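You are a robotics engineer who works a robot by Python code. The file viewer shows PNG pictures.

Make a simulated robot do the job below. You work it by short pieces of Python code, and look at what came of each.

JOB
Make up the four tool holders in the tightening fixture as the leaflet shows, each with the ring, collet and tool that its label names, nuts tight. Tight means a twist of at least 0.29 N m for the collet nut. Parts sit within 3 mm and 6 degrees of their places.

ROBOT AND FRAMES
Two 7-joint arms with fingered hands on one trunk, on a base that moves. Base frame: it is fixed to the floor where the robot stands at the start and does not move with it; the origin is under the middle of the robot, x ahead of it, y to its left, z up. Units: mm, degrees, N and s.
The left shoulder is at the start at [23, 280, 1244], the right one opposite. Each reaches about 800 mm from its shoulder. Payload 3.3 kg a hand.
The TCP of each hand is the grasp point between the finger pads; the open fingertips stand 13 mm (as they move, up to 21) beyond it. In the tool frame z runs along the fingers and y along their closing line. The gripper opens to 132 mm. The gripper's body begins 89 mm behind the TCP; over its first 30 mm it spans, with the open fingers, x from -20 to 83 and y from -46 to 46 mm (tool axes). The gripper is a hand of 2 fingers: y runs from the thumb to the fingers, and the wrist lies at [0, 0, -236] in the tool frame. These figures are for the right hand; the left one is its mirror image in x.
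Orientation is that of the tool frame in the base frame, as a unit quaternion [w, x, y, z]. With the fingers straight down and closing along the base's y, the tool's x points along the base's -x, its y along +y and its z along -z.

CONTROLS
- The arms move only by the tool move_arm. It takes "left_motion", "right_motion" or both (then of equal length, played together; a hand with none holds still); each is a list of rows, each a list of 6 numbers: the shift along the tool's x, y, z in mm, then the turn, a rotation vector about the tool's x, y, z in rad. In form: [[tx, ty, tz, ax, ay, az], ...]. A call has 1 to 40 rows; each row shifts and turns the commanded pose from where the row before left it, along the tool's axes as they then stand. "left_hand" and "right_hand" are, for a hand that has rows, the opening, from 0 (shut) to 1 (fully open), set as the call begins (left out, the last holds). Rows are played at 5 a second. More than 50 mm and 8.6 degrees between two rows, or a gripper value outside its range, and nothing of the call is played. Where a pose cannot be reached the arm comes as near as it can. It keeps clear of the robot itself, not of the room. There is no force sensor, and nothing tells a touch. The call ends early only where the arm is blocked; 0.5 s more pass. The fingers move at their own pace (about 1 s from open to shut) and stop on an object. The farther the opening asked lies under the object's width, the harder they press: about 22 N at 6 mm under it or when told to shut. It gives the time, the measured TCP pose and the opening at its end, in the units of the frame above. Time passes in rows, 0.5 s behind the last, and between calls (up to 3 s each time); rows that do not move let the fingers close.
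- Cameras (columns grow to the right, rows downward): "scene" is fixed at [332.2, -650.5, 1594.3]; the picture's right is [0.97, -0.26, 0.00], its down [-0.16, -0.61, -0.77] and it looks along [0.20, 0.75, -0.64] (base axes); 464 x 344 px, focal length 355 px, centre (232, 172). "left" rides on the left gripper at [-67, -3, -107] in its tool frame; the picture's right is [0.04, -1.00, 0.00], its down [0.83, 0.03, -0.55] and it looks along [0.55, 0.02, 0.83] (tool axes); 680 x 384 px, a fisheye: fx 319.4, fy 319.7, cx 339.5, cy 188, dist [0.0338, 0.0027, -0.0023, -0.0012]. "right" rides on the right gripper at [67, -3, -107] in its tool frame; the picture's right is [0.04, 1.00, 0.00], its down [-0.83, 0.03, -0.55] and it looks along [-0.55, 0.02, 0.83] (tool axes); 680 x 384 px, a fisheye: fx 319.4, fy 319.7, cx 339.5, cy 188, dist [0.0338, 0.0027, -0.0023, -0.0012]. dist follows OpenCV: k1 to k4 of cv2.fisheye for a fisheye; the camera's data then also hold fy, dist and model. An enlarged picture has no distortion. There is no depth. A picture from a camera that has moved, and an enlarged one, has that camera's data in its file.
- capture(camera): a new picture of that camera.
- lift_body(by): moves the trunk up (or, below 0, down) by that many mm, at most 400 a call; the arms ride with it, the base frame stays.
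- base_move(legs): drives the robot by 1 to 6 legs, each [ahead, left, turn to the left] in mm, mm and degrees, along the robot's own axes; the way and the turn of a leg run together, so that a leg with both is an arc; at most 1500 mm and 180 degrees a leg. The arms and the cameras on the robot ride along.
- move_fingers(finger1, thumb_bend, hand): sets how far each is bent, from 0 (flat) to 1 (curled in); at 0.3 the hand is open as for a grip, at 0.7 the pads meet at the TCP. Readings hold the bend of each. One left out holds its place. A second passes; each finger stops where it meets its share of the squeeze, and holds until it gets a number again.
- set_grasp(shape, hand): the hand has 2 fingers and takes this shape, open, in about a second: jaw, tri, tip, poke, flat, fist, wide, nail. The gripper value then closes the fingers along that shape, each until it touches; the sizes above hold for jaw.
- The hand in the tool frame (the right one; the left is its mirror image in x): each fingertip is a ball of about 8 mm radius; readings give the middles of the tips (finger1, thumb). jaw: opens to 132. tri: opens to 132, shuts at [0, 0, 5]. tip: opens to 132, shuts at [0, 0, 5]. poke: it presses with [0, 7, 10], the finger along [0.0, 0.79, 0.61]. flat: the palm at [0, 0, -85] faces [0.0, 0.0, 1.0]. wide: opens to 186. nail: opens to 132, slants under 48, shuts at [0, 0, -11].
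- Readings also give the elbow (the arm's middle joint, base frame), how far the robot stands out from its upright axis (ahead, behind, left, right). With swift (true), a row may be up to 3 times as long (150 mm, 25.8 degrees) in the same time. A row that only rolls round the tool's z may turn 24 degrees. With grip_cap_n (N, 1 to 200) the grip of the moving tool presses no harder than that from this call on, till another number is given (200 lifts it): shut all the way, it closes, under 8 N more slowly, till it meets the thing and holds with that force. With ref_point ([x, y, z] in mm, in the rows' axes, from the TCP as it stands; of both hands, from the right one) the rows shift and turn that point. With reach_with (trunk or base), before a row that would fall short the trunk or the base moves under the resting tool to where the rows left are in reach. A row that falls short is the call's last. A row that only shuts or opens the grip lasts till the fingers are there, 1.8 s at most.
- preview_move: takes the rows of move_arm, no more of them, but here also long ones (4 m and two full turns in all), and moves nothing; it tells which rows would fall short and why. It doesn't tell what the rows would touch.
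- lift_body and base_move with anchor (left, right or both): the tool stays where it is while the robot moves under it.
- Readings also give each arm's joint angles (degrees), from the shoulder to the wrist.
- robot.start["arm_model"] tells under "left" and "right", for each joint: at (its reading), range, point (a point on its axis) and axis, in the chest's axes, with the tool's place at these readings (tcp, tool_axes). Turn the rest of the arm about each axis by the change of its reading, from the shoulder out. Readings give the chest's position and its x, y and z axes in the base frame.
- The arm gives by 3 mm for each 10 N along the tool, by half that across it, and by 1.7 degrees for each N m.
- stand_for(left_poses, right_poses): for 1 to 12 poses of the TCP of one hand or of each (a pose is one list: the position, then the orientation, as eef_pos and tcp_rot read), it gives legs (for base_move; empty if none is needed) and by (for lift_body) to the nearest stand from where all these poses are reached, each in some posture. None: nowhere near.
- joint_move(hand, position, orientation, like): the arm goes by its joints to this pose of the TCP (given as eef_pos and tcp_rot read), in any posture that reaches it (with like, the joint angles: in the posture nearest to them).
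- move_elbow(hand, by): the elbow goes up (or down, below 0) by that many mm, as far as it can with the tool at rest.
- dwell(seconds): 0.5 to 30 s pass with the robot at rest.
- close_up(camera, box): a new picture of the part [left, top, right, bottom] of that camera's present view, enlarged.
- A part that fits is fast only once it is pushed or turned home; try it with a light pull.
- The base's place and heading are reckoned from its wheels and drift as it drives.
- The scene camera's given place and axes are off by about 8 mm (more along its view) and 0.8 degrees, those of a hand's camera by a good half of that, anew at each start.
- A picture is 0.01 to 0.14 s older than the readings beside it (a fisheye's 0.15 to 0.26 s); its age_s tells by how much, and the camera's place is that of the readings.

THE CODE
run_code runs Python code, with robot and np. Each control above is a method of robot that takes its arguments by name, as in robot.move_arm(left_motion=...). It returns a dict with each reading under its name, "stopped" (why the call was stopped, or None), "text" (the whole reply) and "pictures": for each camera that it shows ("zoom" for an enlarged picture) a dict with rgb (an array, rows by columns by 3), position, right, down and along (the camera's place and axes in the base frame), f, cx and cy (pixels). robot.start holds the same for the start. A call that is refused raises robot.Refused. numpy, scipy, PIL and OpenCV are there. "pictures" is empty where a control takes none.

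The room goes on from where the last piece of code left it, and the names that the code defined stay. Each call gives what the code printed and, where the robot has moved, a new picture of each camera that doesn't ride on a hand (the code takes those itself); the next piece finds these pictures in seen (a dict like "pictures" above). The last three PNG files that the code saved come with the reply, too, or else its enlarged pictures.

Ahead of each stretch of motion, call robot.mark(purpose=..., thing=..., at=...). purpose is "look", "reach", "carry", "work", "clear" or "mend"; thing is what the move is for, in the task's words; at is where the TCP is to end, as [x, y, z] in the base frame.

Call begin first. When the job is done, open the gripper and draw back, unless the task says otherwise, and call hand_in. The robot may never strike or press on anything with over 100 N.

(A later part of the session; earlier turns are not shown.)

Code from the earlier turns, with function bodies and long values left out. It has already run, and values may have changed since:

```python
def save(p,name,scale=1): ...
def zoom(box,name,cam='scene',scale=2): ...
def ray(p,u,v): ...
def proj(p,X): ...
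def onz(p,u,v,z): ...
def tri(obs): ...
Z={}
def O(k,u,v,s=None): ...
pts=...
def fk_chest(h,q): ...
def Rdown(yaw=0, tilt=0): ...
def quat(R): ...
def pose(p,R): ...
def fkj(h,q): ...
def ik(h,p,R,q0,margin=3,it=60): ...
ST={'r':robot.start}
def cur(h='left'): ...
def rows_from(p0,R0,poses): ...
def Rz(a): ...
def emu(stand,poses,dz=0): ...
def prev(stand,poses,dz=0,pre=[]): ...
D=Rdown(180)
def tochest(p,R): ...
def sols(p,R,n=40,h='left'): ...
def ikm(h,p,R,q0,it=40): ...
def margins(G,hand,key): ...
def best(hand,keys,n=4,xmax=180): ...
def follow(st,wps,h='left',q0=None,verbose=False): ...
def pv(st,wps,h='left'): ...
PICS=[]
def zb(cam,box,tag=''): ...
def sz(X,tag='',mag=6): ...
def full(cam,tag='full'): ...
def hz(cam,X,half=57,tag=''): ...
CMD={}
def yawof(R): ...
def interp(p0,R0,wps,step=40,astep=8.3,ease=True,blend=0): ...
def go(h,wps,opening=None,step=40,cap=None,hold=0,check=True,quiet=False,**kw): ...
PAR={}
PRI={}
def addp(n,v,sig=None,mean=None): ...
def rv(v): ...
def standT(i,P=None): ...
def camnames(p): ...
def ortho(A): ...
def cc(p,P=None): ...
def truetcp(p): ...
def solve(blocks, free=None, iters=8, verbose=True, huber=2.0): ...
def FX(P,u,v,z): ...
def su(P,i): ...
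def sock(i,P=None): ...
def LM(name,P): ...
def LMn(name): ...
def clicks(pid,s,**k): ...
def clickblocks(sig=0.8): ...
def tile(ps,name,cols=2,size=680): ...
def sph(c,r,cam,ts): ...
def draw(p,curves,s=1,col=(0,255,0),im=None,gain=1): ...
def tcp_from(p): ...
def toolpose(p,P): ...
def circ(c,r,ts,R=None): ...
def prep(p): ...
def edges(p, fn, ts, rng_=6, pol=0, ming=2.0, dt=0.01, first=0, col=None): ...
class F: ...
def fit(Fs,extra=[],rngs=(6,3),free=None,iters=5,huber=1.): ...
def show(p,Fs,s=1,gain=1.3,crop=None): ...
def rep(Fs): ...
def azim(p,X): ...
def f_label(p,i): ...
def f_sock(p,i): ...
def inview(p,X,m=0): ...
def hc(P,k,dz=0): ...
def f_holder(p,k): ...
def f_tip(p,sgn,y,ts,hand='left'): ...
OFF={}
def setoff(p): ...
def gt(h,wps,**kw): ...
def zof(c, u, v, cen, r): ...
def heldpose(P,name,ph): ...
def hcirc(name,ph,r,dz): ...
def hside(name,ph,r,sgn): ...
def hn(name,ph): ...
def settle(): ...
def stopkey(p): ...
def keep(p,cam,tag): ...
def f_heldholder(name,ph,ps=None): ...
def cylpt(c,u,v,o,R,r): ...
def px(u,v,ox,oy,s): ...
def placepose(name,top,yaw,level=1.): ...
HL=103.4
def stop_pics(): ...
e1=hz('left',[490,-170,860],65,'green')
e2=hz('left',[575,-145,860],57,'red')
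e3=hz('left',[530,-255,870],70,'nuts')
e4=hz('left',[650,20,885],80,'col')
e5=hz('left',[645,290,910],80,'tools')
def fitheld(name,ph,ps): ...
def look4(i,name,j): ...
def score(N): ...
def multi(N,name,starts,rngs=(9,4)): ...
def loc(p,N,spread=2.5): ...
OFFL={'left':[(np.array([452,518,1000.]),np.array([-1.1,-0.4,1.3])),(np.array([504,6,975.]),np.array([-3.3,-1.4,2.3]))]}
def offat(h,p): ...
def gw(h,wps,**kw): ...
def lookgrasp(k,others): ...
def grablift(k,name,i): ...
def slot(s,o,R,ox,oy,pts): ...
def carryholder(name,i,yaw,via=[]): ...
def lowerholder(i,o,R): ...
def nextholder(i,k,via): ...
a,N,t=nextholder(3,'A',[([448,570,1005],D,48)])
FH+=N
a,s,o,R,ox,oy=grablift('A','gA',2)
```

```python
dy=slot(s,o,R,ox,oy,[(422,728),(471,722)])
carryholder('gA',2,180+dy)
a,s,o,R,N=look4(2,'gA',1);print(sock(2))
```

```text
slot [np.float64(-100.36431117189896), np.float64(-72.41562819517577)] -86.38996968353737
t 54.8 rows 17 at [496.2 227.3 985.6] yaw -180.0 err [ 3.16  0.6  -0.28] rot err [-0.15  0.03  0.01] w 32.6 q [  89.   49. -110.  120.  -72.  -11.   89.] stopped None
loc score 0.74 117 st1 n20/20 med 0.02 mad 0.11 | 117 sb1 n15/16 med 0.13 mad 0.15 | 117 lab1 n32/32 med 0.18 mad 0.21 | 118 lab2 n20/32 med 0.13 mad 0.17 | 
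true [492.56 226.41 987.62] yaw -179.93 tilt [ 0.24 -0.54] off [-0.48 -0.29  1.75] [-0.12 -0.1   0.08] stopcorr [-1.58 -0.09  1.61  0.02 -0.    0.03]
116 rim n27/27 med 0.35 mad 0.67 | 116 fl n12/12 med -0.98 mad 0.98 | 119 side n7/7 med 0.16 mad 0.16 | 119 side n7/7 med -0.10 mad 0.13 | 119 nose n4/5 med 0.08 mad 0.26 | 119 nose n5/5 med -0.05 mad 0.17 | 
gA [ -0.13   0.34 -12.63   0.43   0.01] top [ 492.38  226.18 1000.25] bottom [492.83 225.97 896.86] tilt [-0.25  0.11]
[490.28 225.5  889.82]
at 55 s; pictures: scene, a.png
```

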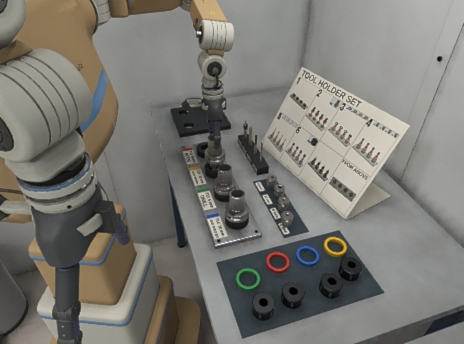

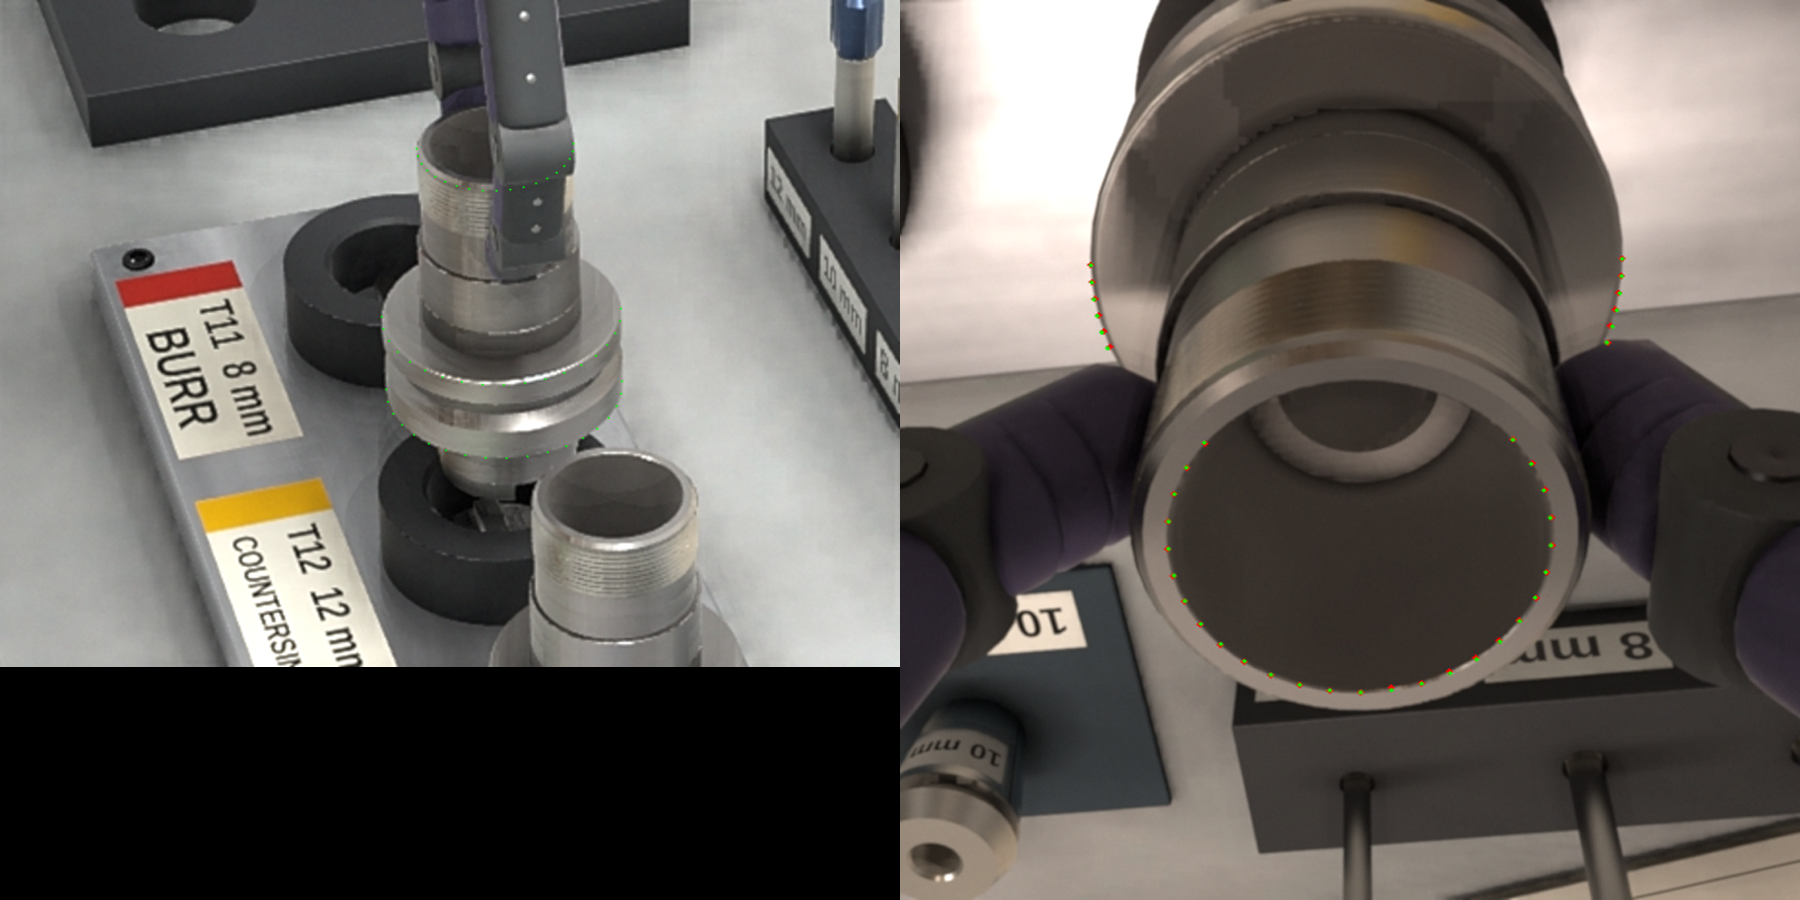

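```python
FH+=N;OFFL['left'].append((np.array([490,225,985.]),OFF['left'][0].copy()))
e6=hz('left',[643,270,910],90,'tools');e7=hz('left',[655,90,880],60,'col')
lowerholder(2,o,R)
a,s,o,R,N=look4(2,'gA',1)
```

```text
[-2.71 -0.54  0.  ]
t 57.0 rows 11 at [491.8 224.2 956.6] yaw 179.8 err [ 1.47 -1.96  2.38] rot err [-0.03 -0.09 -0.22] w 33.1 q [  85.   47. -112.  116.  -68.  -14.   86.] stopped None
loc score 0.74 124 st1 n20/20 med 0.08 mad 0.14 | 124 sb1 n14/16 med 0.23 mad 0.23 | 124 lab1 n32/32 med 0.18 mad 0.22 | 125 lab2 n20/32 med 0.09 mad 0.13 | 
true [489.35 224.57 957.63] yaw 179.80 tilt [ 0.26 -0.44] off [-0.98 -1.59  3.41] [-0.01 -0.12 -0.19] stopcorr [-2.56 -0.16  1.37  0.06  0.03  0.03]
123 rim n27/27 med 0.50 mad 0.56 | 123 fl n11/12 med -0.82 mad 0.82 | 126 side n3/7 med 0.15 mad 0.15 | 126 side n7/7 med -0.11 mad 0.20 | 126 nose n5/5 med 0.07 mad 0.14 | 126 nose n5/5 med 0.04 mad 0.06 | 
gA [ -0.52   0.55 -12.97   1.05   0.74] top [488.77 224.11 970.6 ] bottom [490.58 225.22 867.23] tilt [-1.   -0.62]
at 57 s; pictures: scene, a.png
```

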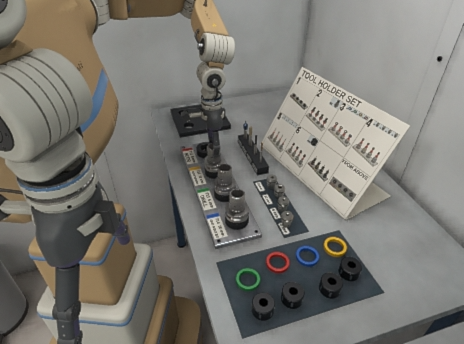

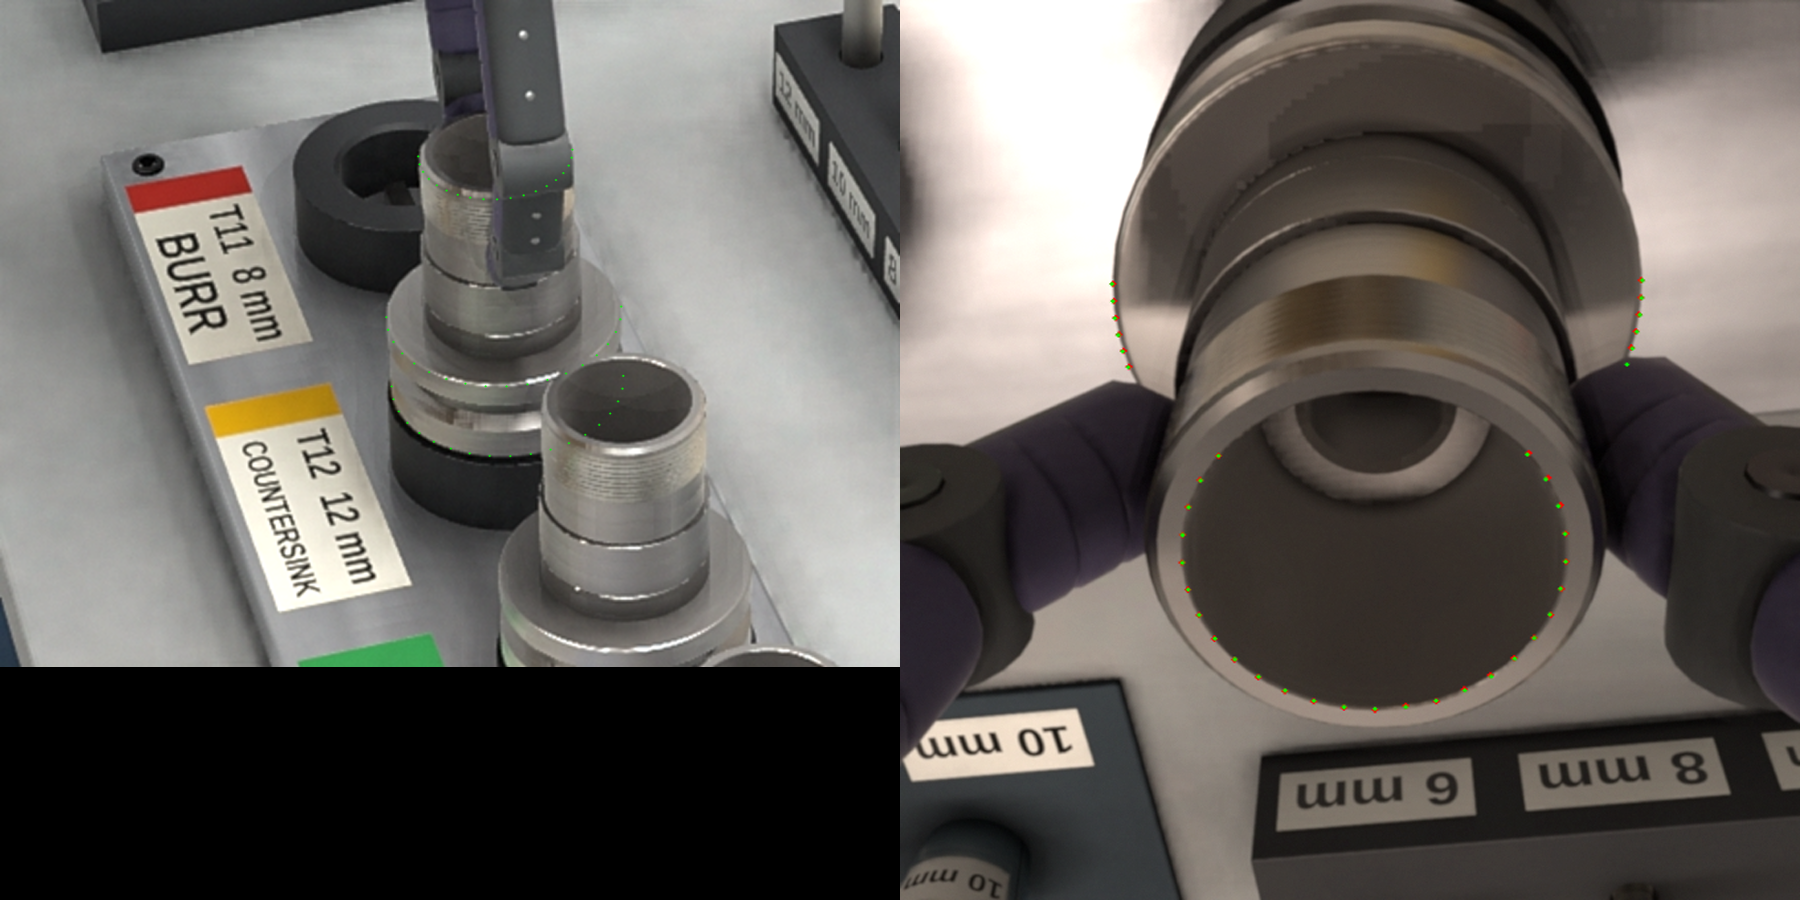

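```python
a,N,t=nextholder(2,'B',[([548,580,1005],D,48)])
```

```text
t 58.8 rows 1 at [491.1 224.  954.6] yaw -180.0 err [ 0.77 -2.16  0.38] rot err [-0.04  0.14  0.01] w 65.9 q [  85.   47. -112.  116.  -67.  -15.   86.] stopped None
t 63.7 rows 20 at [558.7 625.5 940.1] yaw -180.0 err [ 3.18 -0.06 -0.04] rot err [-0.11 -0.11  0.  ] w 65.9 q [  77.   77. -120.   51.  -53.   23.    2.] stopped None
[395.5, 531.1, 1339.8]
loc score 0.43 128 rimB n30/30 med 0.05 mad 0.45 | 128 flB n12/12 med -0.03 mad 0.10 | 129 st1 n5/20 med 0.32 mad 0.32 | 129 sb1 n16/16 med 0.04 mad 0.23 | 129 lab1 n5/32 med -0.13 mad 0.13 | 
true [556.69 625.8  941.44] yaw -179.93 tilt [ 0.14 -0.14] off [1.17 0.24 1.3 ] [-0.14 -0.14  0.07] stopcorr [-1.5   0.14  2.76  0.01  0.01 -0.06]
centring [-1.58 -0.55]
at 64 s; pictures: scene, a.png, b.png
```

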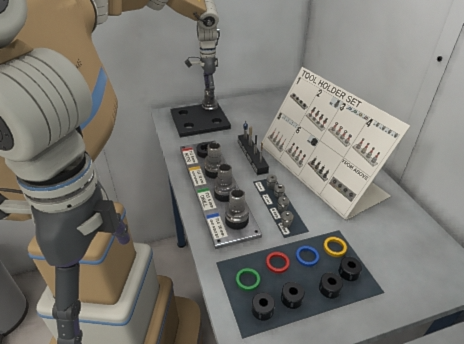

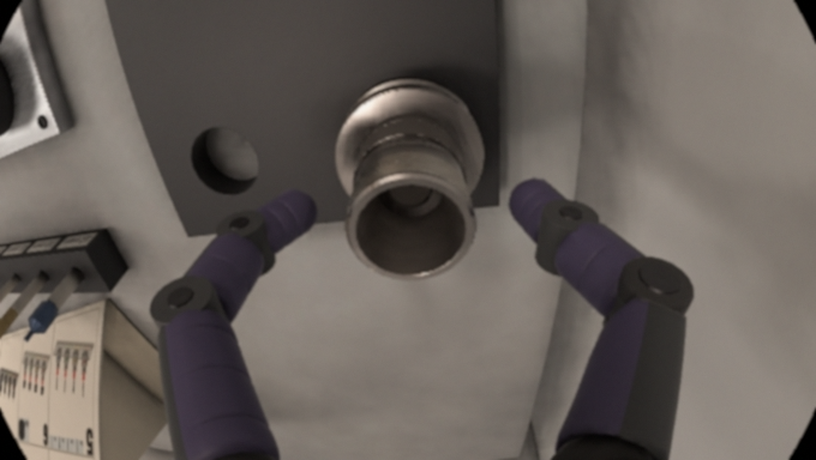

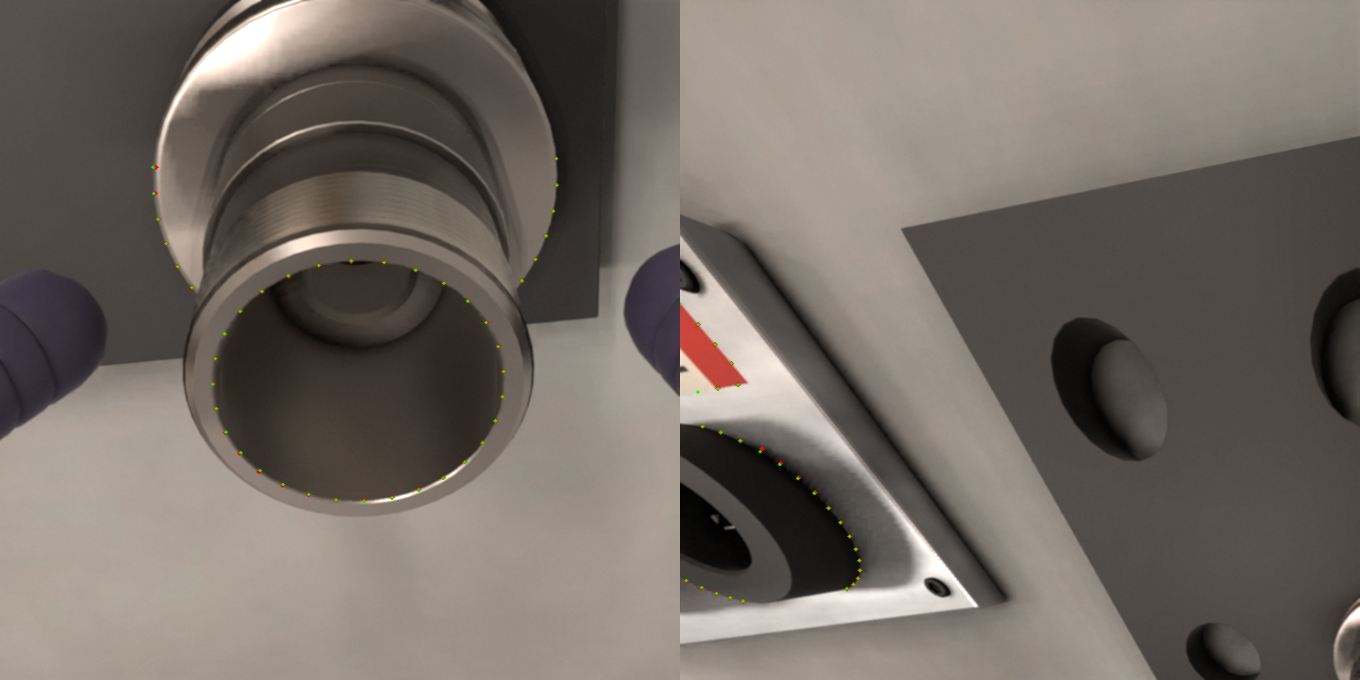

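```python
FH+=N
a,s,o,R,ox,oy=grablift('B','gB',1)
```

```text
t 65.1 rows 5 at [556.5 625.5 940.9] yaw -180.0 err [2.56 0.49 0.76] rot err [-0.11  0.    0.  ] w 35.3 q [  78.   77. -119.   52.  -53.   22.    2.] stopped None
t 67.0 rows 9 at [ 556.5  625.9 1004.2] yaw 179.9 err [2.56 0.89 1.06] rot err [-0.11 -0.11 -0.11] w 32.3 q [  93.   84. -114.   56.  -72.   12.   -5.] stopped None
[[0.4, 23.9, 5.2], [-0.7, -24.5, 4.0]]
loc score 0.58 132 st1 n14/20 med 0.09 mad 0.25 | 132 sb1 n15/16 med -0.13 mad 0.33 | 132 lab1 n29/32 med -0.10 mad 0.10 | 132 st2 n3/20 med -1.70 mad 3.00 | 132 sb2 n16/16 med -0.25 mad 0.25 | 
true [ 554.67  625.04 1004.64] yaw -179.91 tilt [ 0.09 -0.15] off [0.73 0.03 1.5 ] [-0.15 -0.09  0.09] stopcorr [-1.15  1.85  1.49 -0.02  0.02 -0.01]
131 rim n16/27 med 1.33 mad 1.33 | 131 fl n5/12 med 0.03 mad 0.71 | 133 side n7/7 med -0.71 mad 0.71 | 133 side n7/7 med 0.64 mad 0.64 | 133 nose n5/5 med 0.63 mad 0.66 | 133 nose n4/5 med 1.10 mad 1.10 | 
gB [ 0.63  0.36 -8.75 -0.15 -1.2 ] top [ 555.29  624.7  1013.39] bottom [553.29 624.17 910.01] tilt [1.11 0.3 ]
at 67 s; pictures: scene, a.png
```

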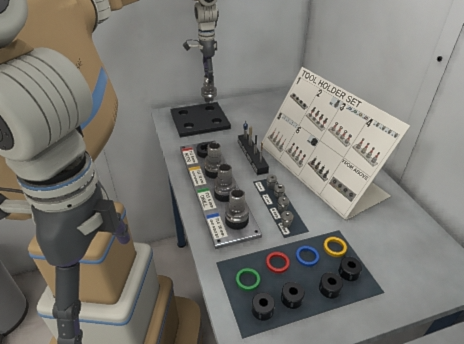

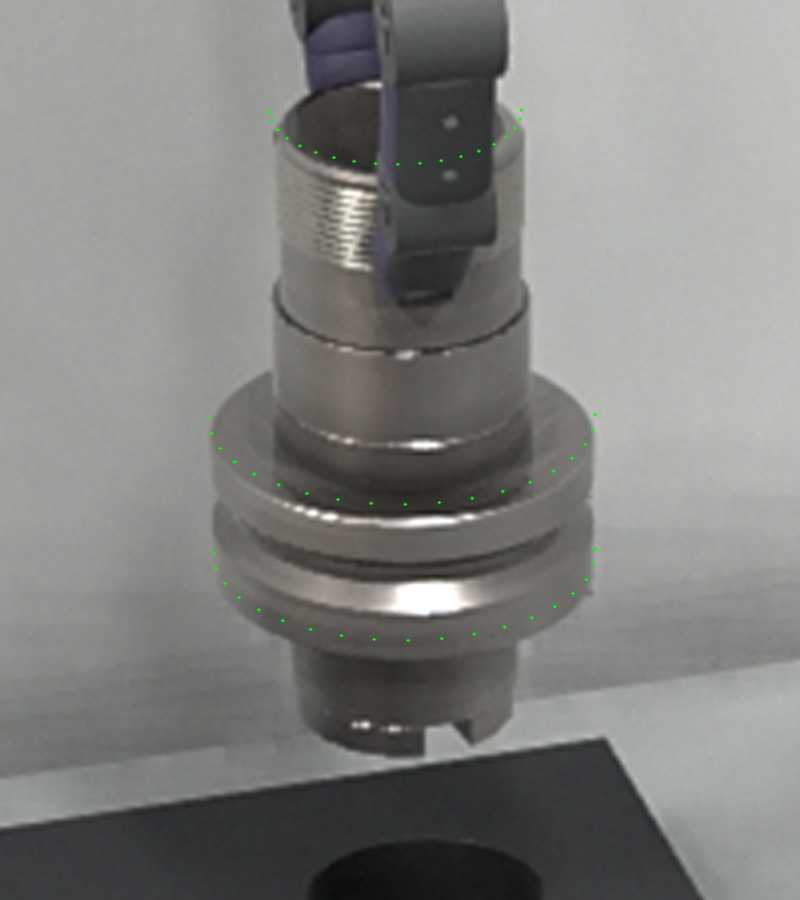

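```python
def fitheld(name,ph,ps):
    G=f_heldholder(name,ph);g=PAR[name].copy();PRI[name][1][2]=10
    sc=multi(G,name,[g+[0,0,dz,0,0] for dz in(0,-2,2,4,6,8)],rngs=(10,5))
    G=f_heldholder(name,ph,ps);SG=fit(G,rngs=(4,3),free=lambda n:n==name);rep(G)
    o,R=heldpose(PAR,name,ph);print(name,PAR[name],'top',o,'bottom',o-R[:,2]*HL,'tilt',np.degrees(R[:2,2]));return G,o,R
G,o,R=fitheld('gB',a,s)
dy=slot(s,o,R,ox,oy,[(425,742),(473,735)])
settle();print(ST['r']['left_width'])
p=full('left');t=cur('left')[0];a2=hz('left',t+[0,0,-5],100,'held')
addp('gB2',PAR['gB'],3);camnames(a2);G2=f_heldholder('gB2',a2);fit(G2,rngs=(8,4,3),free=lambda n:n=='gB2');print(PAR['gB2'])
addp('gB3',PAR['gB'],3);G3=f_heldholder('gB3',a);fit(G3,rngs=(8,4,3),free=lambda n:n=='gB3');print(PAR['gB3'])
tile([show(a,G3),show(a2,G2)],'a.png')
```

```text
131 rim n27/27 med 0.18 mad 0.45 | 131 fl n11/12 med -0.29 mad 0.29 | 133 side n7/7 med -0.55 mad 0.55 | 133 side n7/7 med 0.51 mad 0.51 | 133 nose n5/5 med -0.18 mad 0.18 | 133 nose n5/5 med 0.51 mad 0.51 | 
gB [ 1.13  0.5  -5.22  0.86 -1.51] top [ 555.79  624.55 1009.86] bottom [553.24 625.84 906.5 ] tilt [ 1.41 -0.71]
slot [np.float64(-99.57840824161335), np.float64(-69.06550245744478)] -84.32195534952906
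32.3
[ 1.08  0.48 -5.32  0.85 -1.87]
[ 1.07  0.49 -5.27  0.85 -1.47]
at 68 s; pictures: scene, a.png
```

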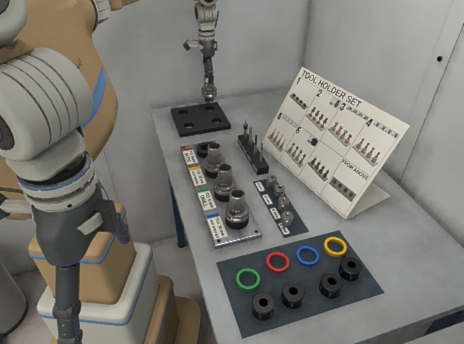

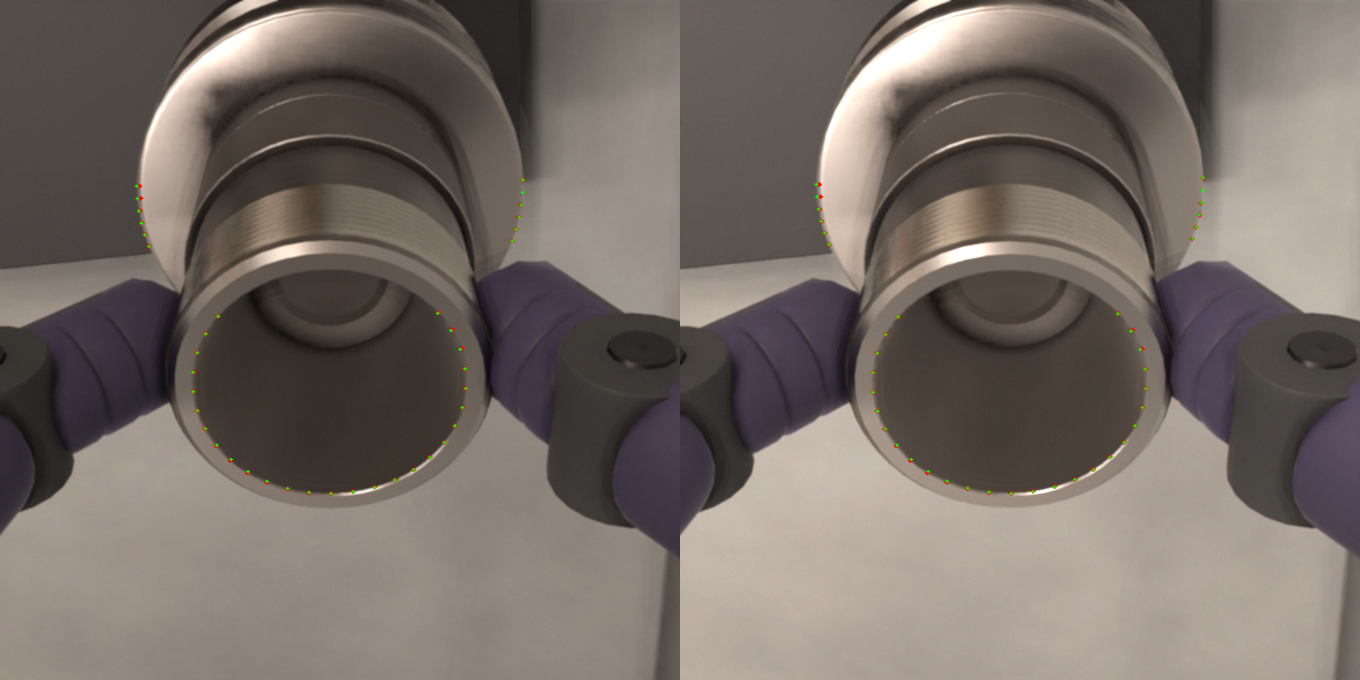

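```python
def carryholder(name,i,yaw,via=[],v=45):
    p1=placepose(name,[*(sock(i)[:2]+[6,30]),1012],yaw,.5);p2=placepose(name,[*sock(i)[:2],889.8+8+HL],yaw,.5)
    r=gw('left',via+[(*p1,v),(*p2,15)],hold=5)
carryholder('gB',1,180+dy,v=28)
p=full('left');t=cur('left')[0]
def look1(name):
    p=full('left');t=cur('left')[0]
    a=hz('left',t+[0,0,-5],100,'held');b=hz('left',FX(PAR,su(PAR,2),-45,875),100,'Sj');d=hz('left',FX(PAR,su(PAR,1),-45,875),100,'Si');s=sz(t+[0,0,-50]);e=hz('left',FX(PAR,su(PAR,3),-55,870),60,'S3')
    N=[f_label(b,2),f_label(d,1),f_label(e,3)]
    loc(a,N);rep(N);setoff(a)
    G,o,R=fitheld(name,a,s);az=azim(s,o)
    im=draw(s,[hcirc(name,a,r,dz)(PAR,None,az+np.arange(-90,91,10.)) for r,dz in((20,-1),(31.45,-53.6),(31.45,-77.6))],3,gain=1.5)
    tile([im,show(a,G)],'a.png',2,900);return a,s,o,R,N
a,s,o,R,N=look1('gB');print(sock(1))
```

```text
t 71.4 rows 19 at [485.9 336.3 996.7] yaw 178.2 err [2.58 0.07 2.33] rot err [-0.35  0.29  0.24] w 32.3 q [  92.   73. -113.  125.  -71.  -12.   68.] stopped None
loc score 0.76 139 lab2 n29/32 med 0.04 mad 0.09 | 140 lab1 n20/32 med -0.06 mad 0.13 | 142 lab3 n31/32 med 0.05 mad 0.11 | 
true [482.56 336.09 996.16] yaw 178.23 tilt [ 0.5  -0.71] off [-0.77 -0.14  1.79] [-0.26  0.24  0.3 ] stopcorr [-1.46  0.34  0.68  0.09  0.01 -0.01]
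138 rim n27/27 med 0.32 mad 0.61 | 138 fl n12/12 med -0.49 mad 0.49 | 141 side n7/7 med -0.08 mad 0.08 | 141 side n7/7 med 0.11 mad 0.13 | 141 nose n5/5 med 0.24 mad 0.24 | 141 nose n5/5 med -0.06 mad 0.06 | 
gB [ 1.4   0.59 -4.26  0.96 -2.25] top [ 483.91  335.51 1000.44] bottom [480.8  336.09 897.09] tilt [ 1.72 -0.32]
[483.31 335.27 889.82]
at 71 s; pictures: scene, a.png
```

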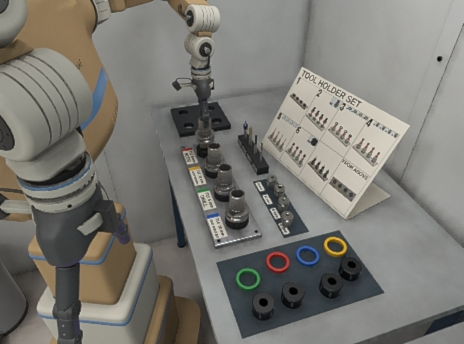

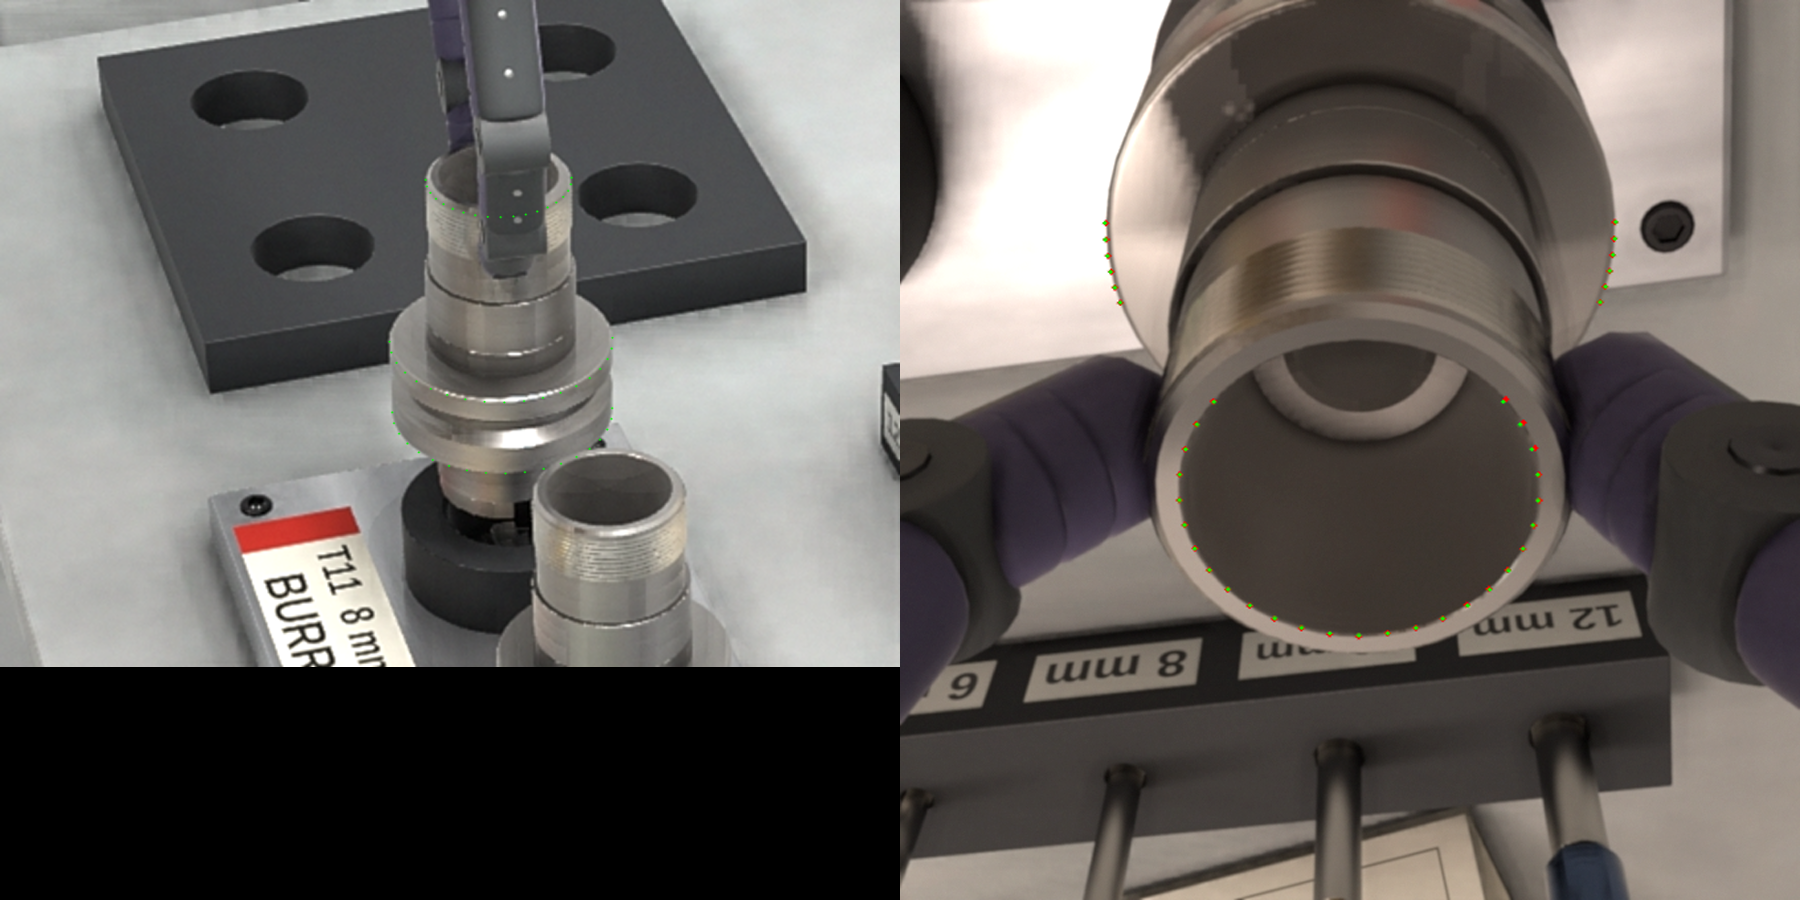

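```python
FH+=N;OFFL['left'].append((np.array([483,335,990.]),OFF['left'][0].copy()))
e8=hz('left',[640,320,910],90,'tools')
bot=o-R[:,2]*HL;d1=np.r_[sock(1)[:2]-bot[:2],0]+[-.4,.4,0];d2=np.r_[sock(1)[:2]-o[:2],0]+[0,.5,0];c0,Rc=CMD['left'];dz=867.2-bot[2]
go('left',[(c0+d1+[0,0,-3],Rc,4),(c0+d1+[0,0,-12],Rc,5),(c0+d2+[0,0,-19],Rc,5),(c0+d2+[0,0,dz-2],Rc,7)],hold=3)
a,s,o,R,N=look1('gB')
```

```text
t 73.7 rows 11 at [485.3 336.2 968.7] yaw 178.1 err [ 2.57 -0.29  6.22] rot err [-0.24  0.18  0.13] w 32.6 q [  88.   71. -116.  121.  -65.  -15.   65.] stopped None
loc score 0.74 146 lab2 n29/32 med 0.07 mad 0.14 | 147 lab1 n19/32 med 0.02 mad 0.12 | 149 lab3 n30/32 med 0.00 mad 0.05 | 
true [482.59 335.12 969.12] yaw 178.19 tilt [ 0.67 -0.6 ] off [-0.13 -1.37  6.64] [-0.15  0.07  0.27] stopcorr [-0.91  1.78  2.57 -0.03  0.01  0.09]
145 rim n27/27 med 0.33 mad 0.39 | 145 fl n12/12 med -0.60 mad 0.60 | 148 side n3/7 med -0.03 mad 0.04 | 148 side n7/7 med -0.09 mad 0.26 | 148 nose n5/5 med 0.16 mad 0.16 | 148 nose n5/5 med -0.04 mad 0.10 | 
gB [ 1.27  0.85 -5.68  1.42 -1.03] top [483.77 334.29 974.83] bottom [483.21 335.82 871.44] tilt [ 0.31 -0.85]
at 74 s; pictures: scene, a.png
```

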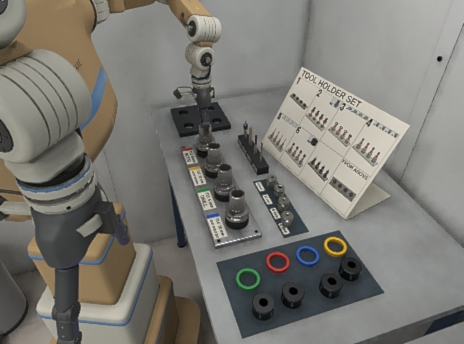

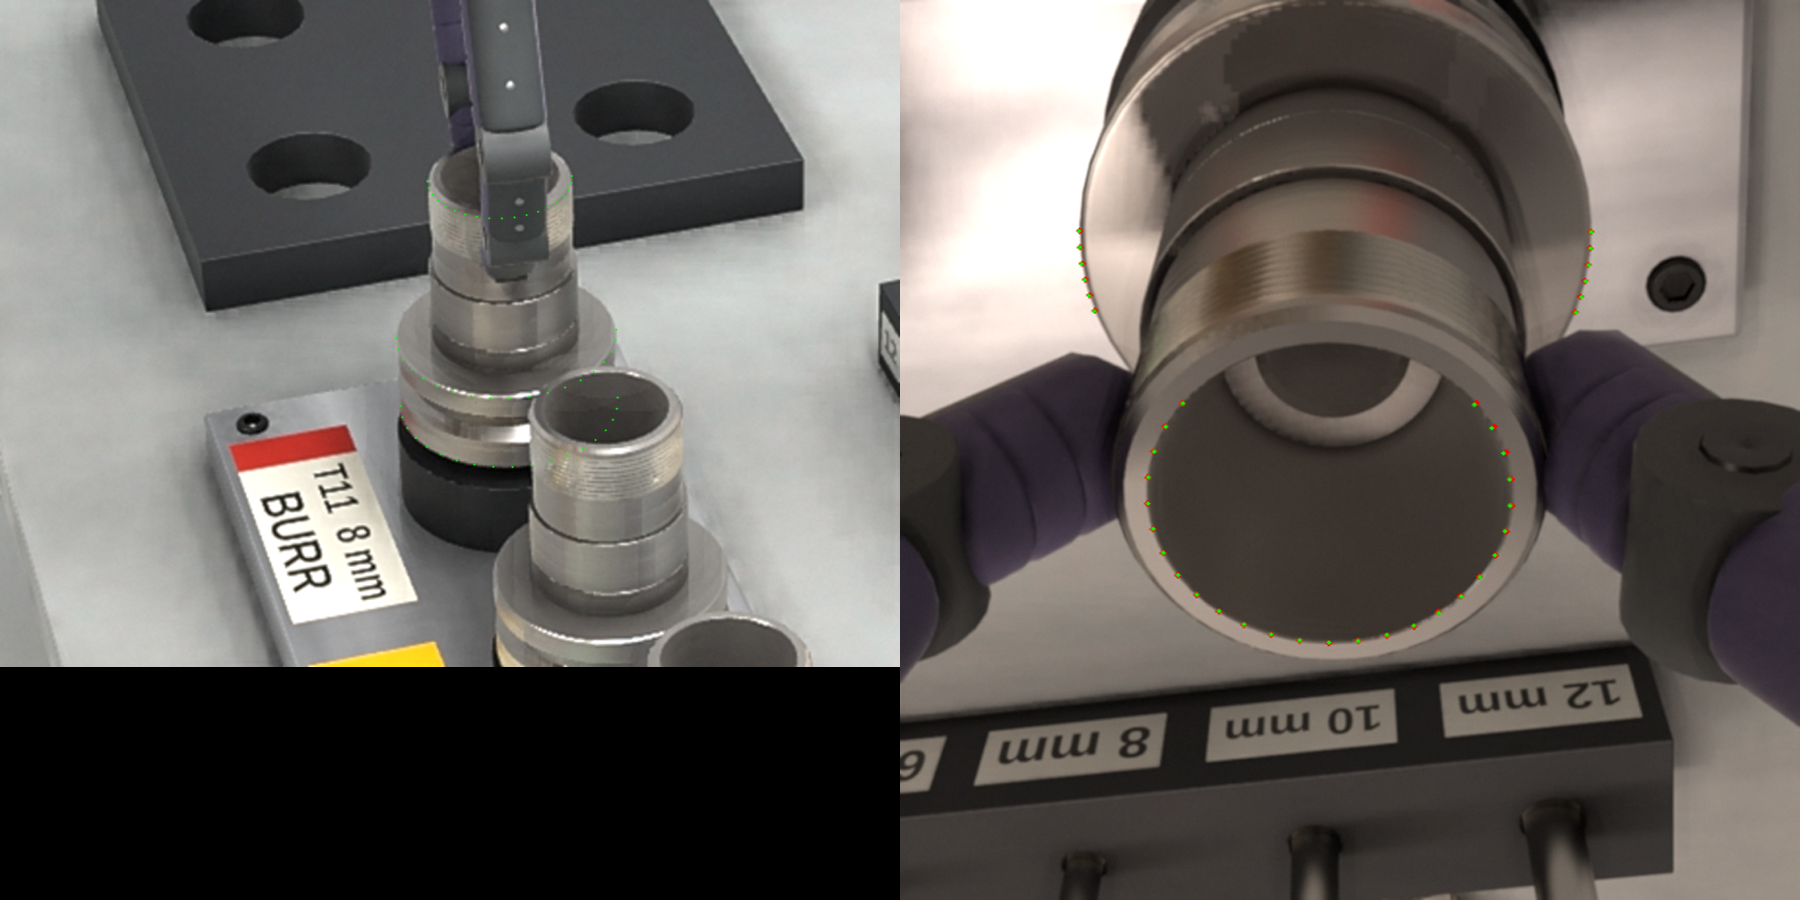

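```python
ims=[]
for pid_h,pid_s,g in((131,133,[1.13,0.5,-5.22,0.86,-1.51]),(138,141,[1.4,0.59,-4.26,0.96,-2.25])):
    addp('tmp',g);ph=PICS[pid_h];ps=PICS[pid_s];o_,R_=heldpose(PAR,'tmp',ph);az=azim(ps,o_)
    u,v=proj(cc(ps),o_-R_[:,2]*100)[0]
    im=draw(ps,[hcirc('tmp',ph,17.5,-103.4)(PAR,None,np.arange(-180,1,10.))],10,gain=2)
    im=draw(ps,[hcirc('tmp',ph,17.5,-103.4)(PAR,None,np.array([-86.4-14,-86.4+14]))],10,col=(255,0,0),im=im)
    u,v=int(u*10),int(v*10);ims.append(im[v-250:v+350,u-400:u+400])
tile(ims,'a.png',2,800)
```

```text
at 74 s; pictures: a.png
```

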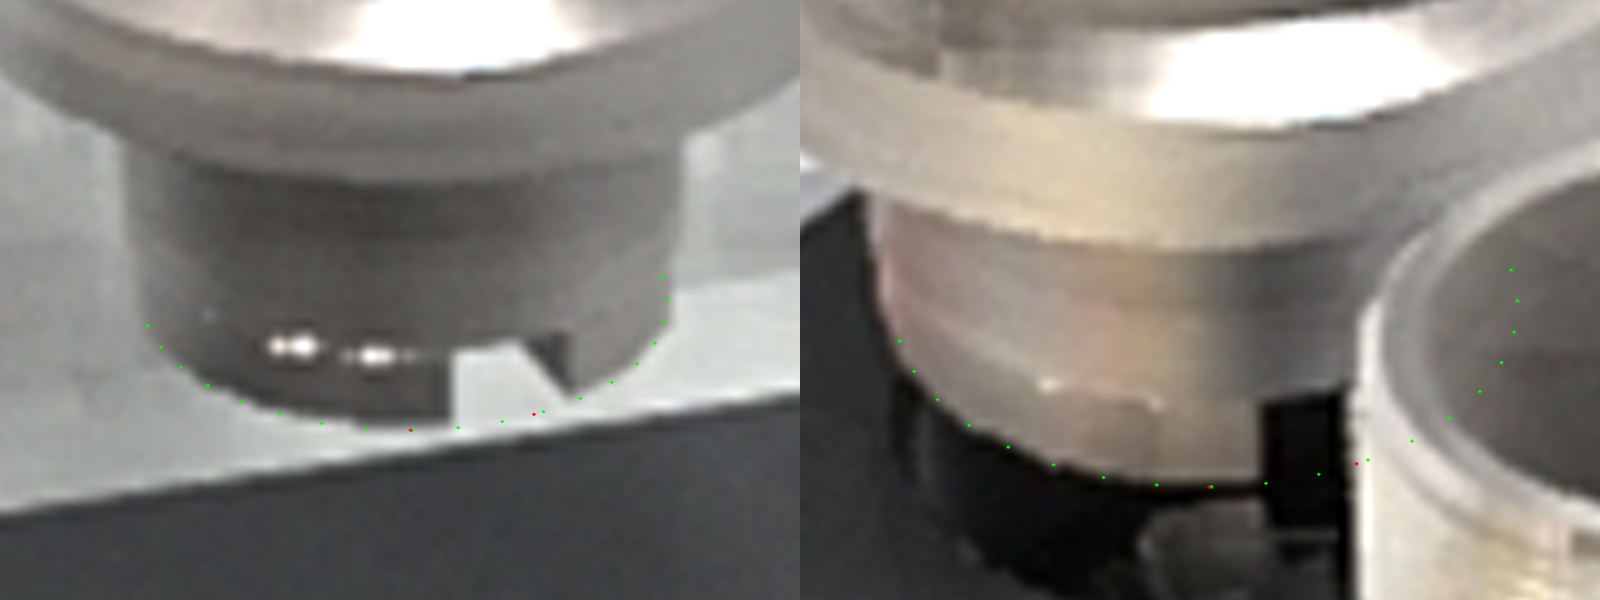

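```python
robot.mark(purpose='work',thing='tool holder',at=[483,335,963])
c0,Rc=CMD['left']
go('left',[(c0+[-.3,.6,3],Rz(-3)@Rc,3),(c0+[-.3,.6,3],Rz(-6.5)@Rc),(c0+[-.3,.6,3],Rz(-9.5)@Rc),(c0+[-.3,.6,-1.5],Rz(-9.5)@Rc,3)],hold=3)
a,s,o,R,N=look1('gB')
```

```text
t 75.6 rows 9 at [483.5 335.8 965.8] yaw 168.6 err [ 1.07 -1.29  4.82] rot err [-0.06  0.14  0.21] w 32.4 q [  88.   71. -116.  121.  -64.  -16.   55.] stopped None
loc score 0.78 152 lab2 n27/32 med 0.03 mad 0.11 | 153 lab1 n24/32 med -0.05 mad 0.11 | 155 lab3 n31/32 med -0.03 mad 0.08 | 
true [481.81 336.27 965.24] yaw 168.65 tilt [ 0.63 -0.72] off [-0.62 -0.82  4.26] [-0.15  0.02  0.23] stopcorr [-2.55  0.76  0.69  0.05  0.    0.01]
151 rim n27/27 med 0.20 mad 0.28 | 151 fl n12/12 med -0.92 mad 0.92 | 154 side n3/7 med 1.17 mad 1.17 | 154 side n5/7 med -0.11 mad 0.44 | 154 nose n5/5 med 0.07 mad 0.19 | 154 nose n5/5 med -0.27 mad 0.27 | 
gB [ 1.13  0.34 -4.88  0.51  0.27] top [482.79 335.77 970.14] bottom [484.58 335.27 866.75] tilt [-0.99  0.28]
at 76 s; pictures: scene, a.png
```

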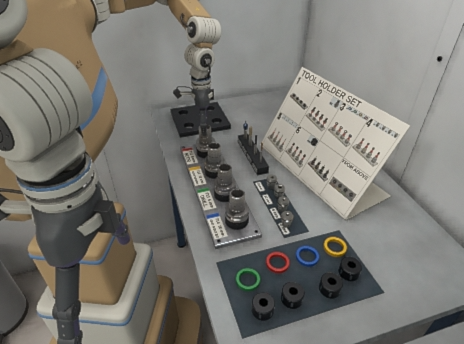

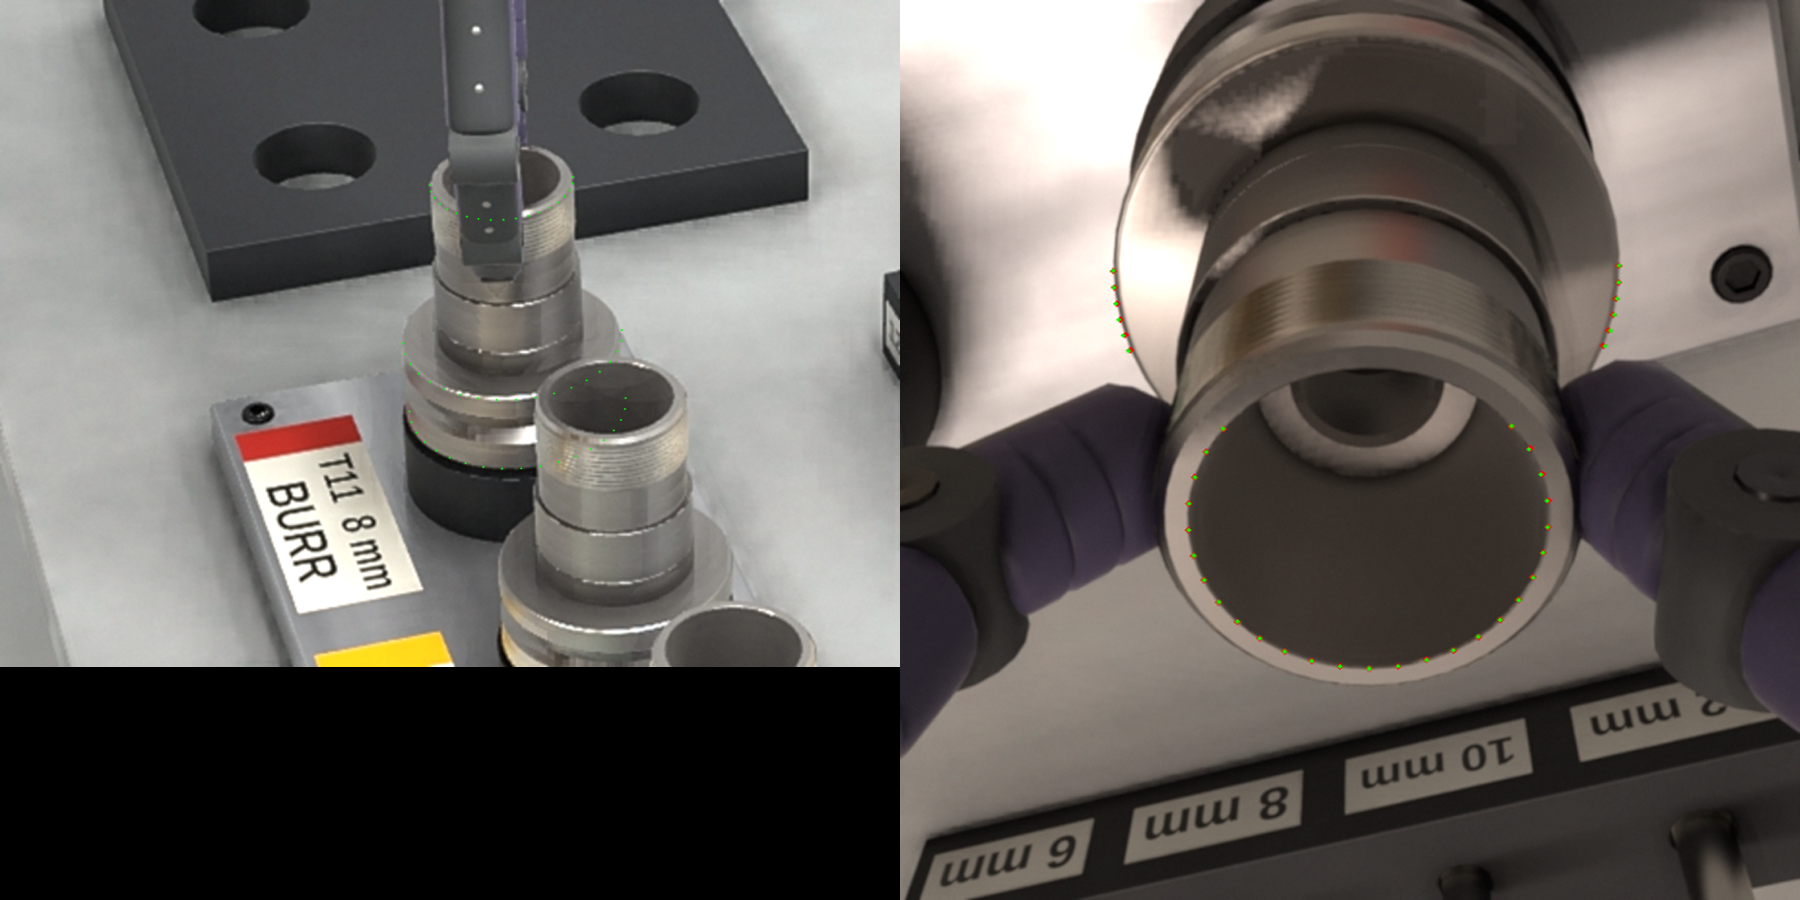

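```python
print([(p['id'],p['tag']) for p in (e1,e2,e3,e4,e5,e6,e7,e8)])
addp('matz',[852.]);addp('rg',[28,21.5,10.]);addp('ng',[25,9.5,33.,23.])
for k,(u,v) in dict(green=(180,331),red=(343,238),blue=(506,203),yellow=(657,152)).items():addp('R'+k,onz(cc(Z['s_parts']),*px(u,v,0,0,2),862)[:2])
for k,(u,v) in {1:(265,459),2:(427,398),3:(639,344),4:(745,255)}.items():addp('N%d'%k,onz(cc(Z['s_parts']),*px(u,v,0,0,2),885)[:2])
for k,o_ in pts.items():
    X,e=tri([(cc(Z[[kk for kk in Z if Z[kk]['rgb'] is q[0]['rgb']][0]]),q[1]-.2,q[2]-.2) for q in o_]);print(k,X,np.round(e,1))
tile([e1,e2,e3,e4,e5,e8],'a.png',3,640)
```

```text
[(69, 'green'), (70, 'red'), (71, 'nuts'), (72, 'col'), (73, 'tools'), (120, 'tools'), (121, 'col'), (143, 'tools')]
mat1 [ 434.24 -303.21  852.4 ] [0. 0.]
mat2 [ 782.05 -281.07  853.4 ] [0. 0.]
mat3 [770.83 -82.04 852.33] [0.4 0.4]
nut1 [ 495.09 -253.44  885.21] [0.1 0.1]
nut2 [ 567.58 -244.    885.36] [0.2 0.2]
nut3 [ 663.31 -241.74  884.95] [0.1 0.1]
nut4 [ 728.39 -212.33  885.39] [0.1 0.1]
green [ 483.66 -174.71  863.12] [0.2 0.2]
red [ 568.94 -145.87  862.87] [0.2 0.2]
blue [ 648.97 -145.11  861.95] [0.3 0.3]
yellow [ 730.44 -135.31  861.68] [0. 0.]
S3 [498.49 119.43 887.31] [0.9 0.9]
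S2 [490.38 226.07 888.72] [0.2 0.2]
S1 [482.48 334.34 889.35] [0.4 0.4]
t12 [632.24 370.95 949.84] [0.2 0.2]
t10 [635.63 323.38 956.56] [0. 0.]
t8 [638.86 272.24 953.56] [0.2 0.2]
t6 [641.53 222.04 961.36] [0.8 0.8]
h12 [631.15 369.29 881.49] [0.7 0.7]
h10 [633.88 318.86 881.91] [0.7 0.7]
h8 [637.23 268.31 882.64] [0.4 0.4]
h6 [641.11 219.77 881.61] [0.2 0.2]
screw [413.06 385.51 867.23] [0.4 0.4]
cmat [688.55 -67.15 853.23] [0.2 0.2]
at 76 s; pictures: a.png
```

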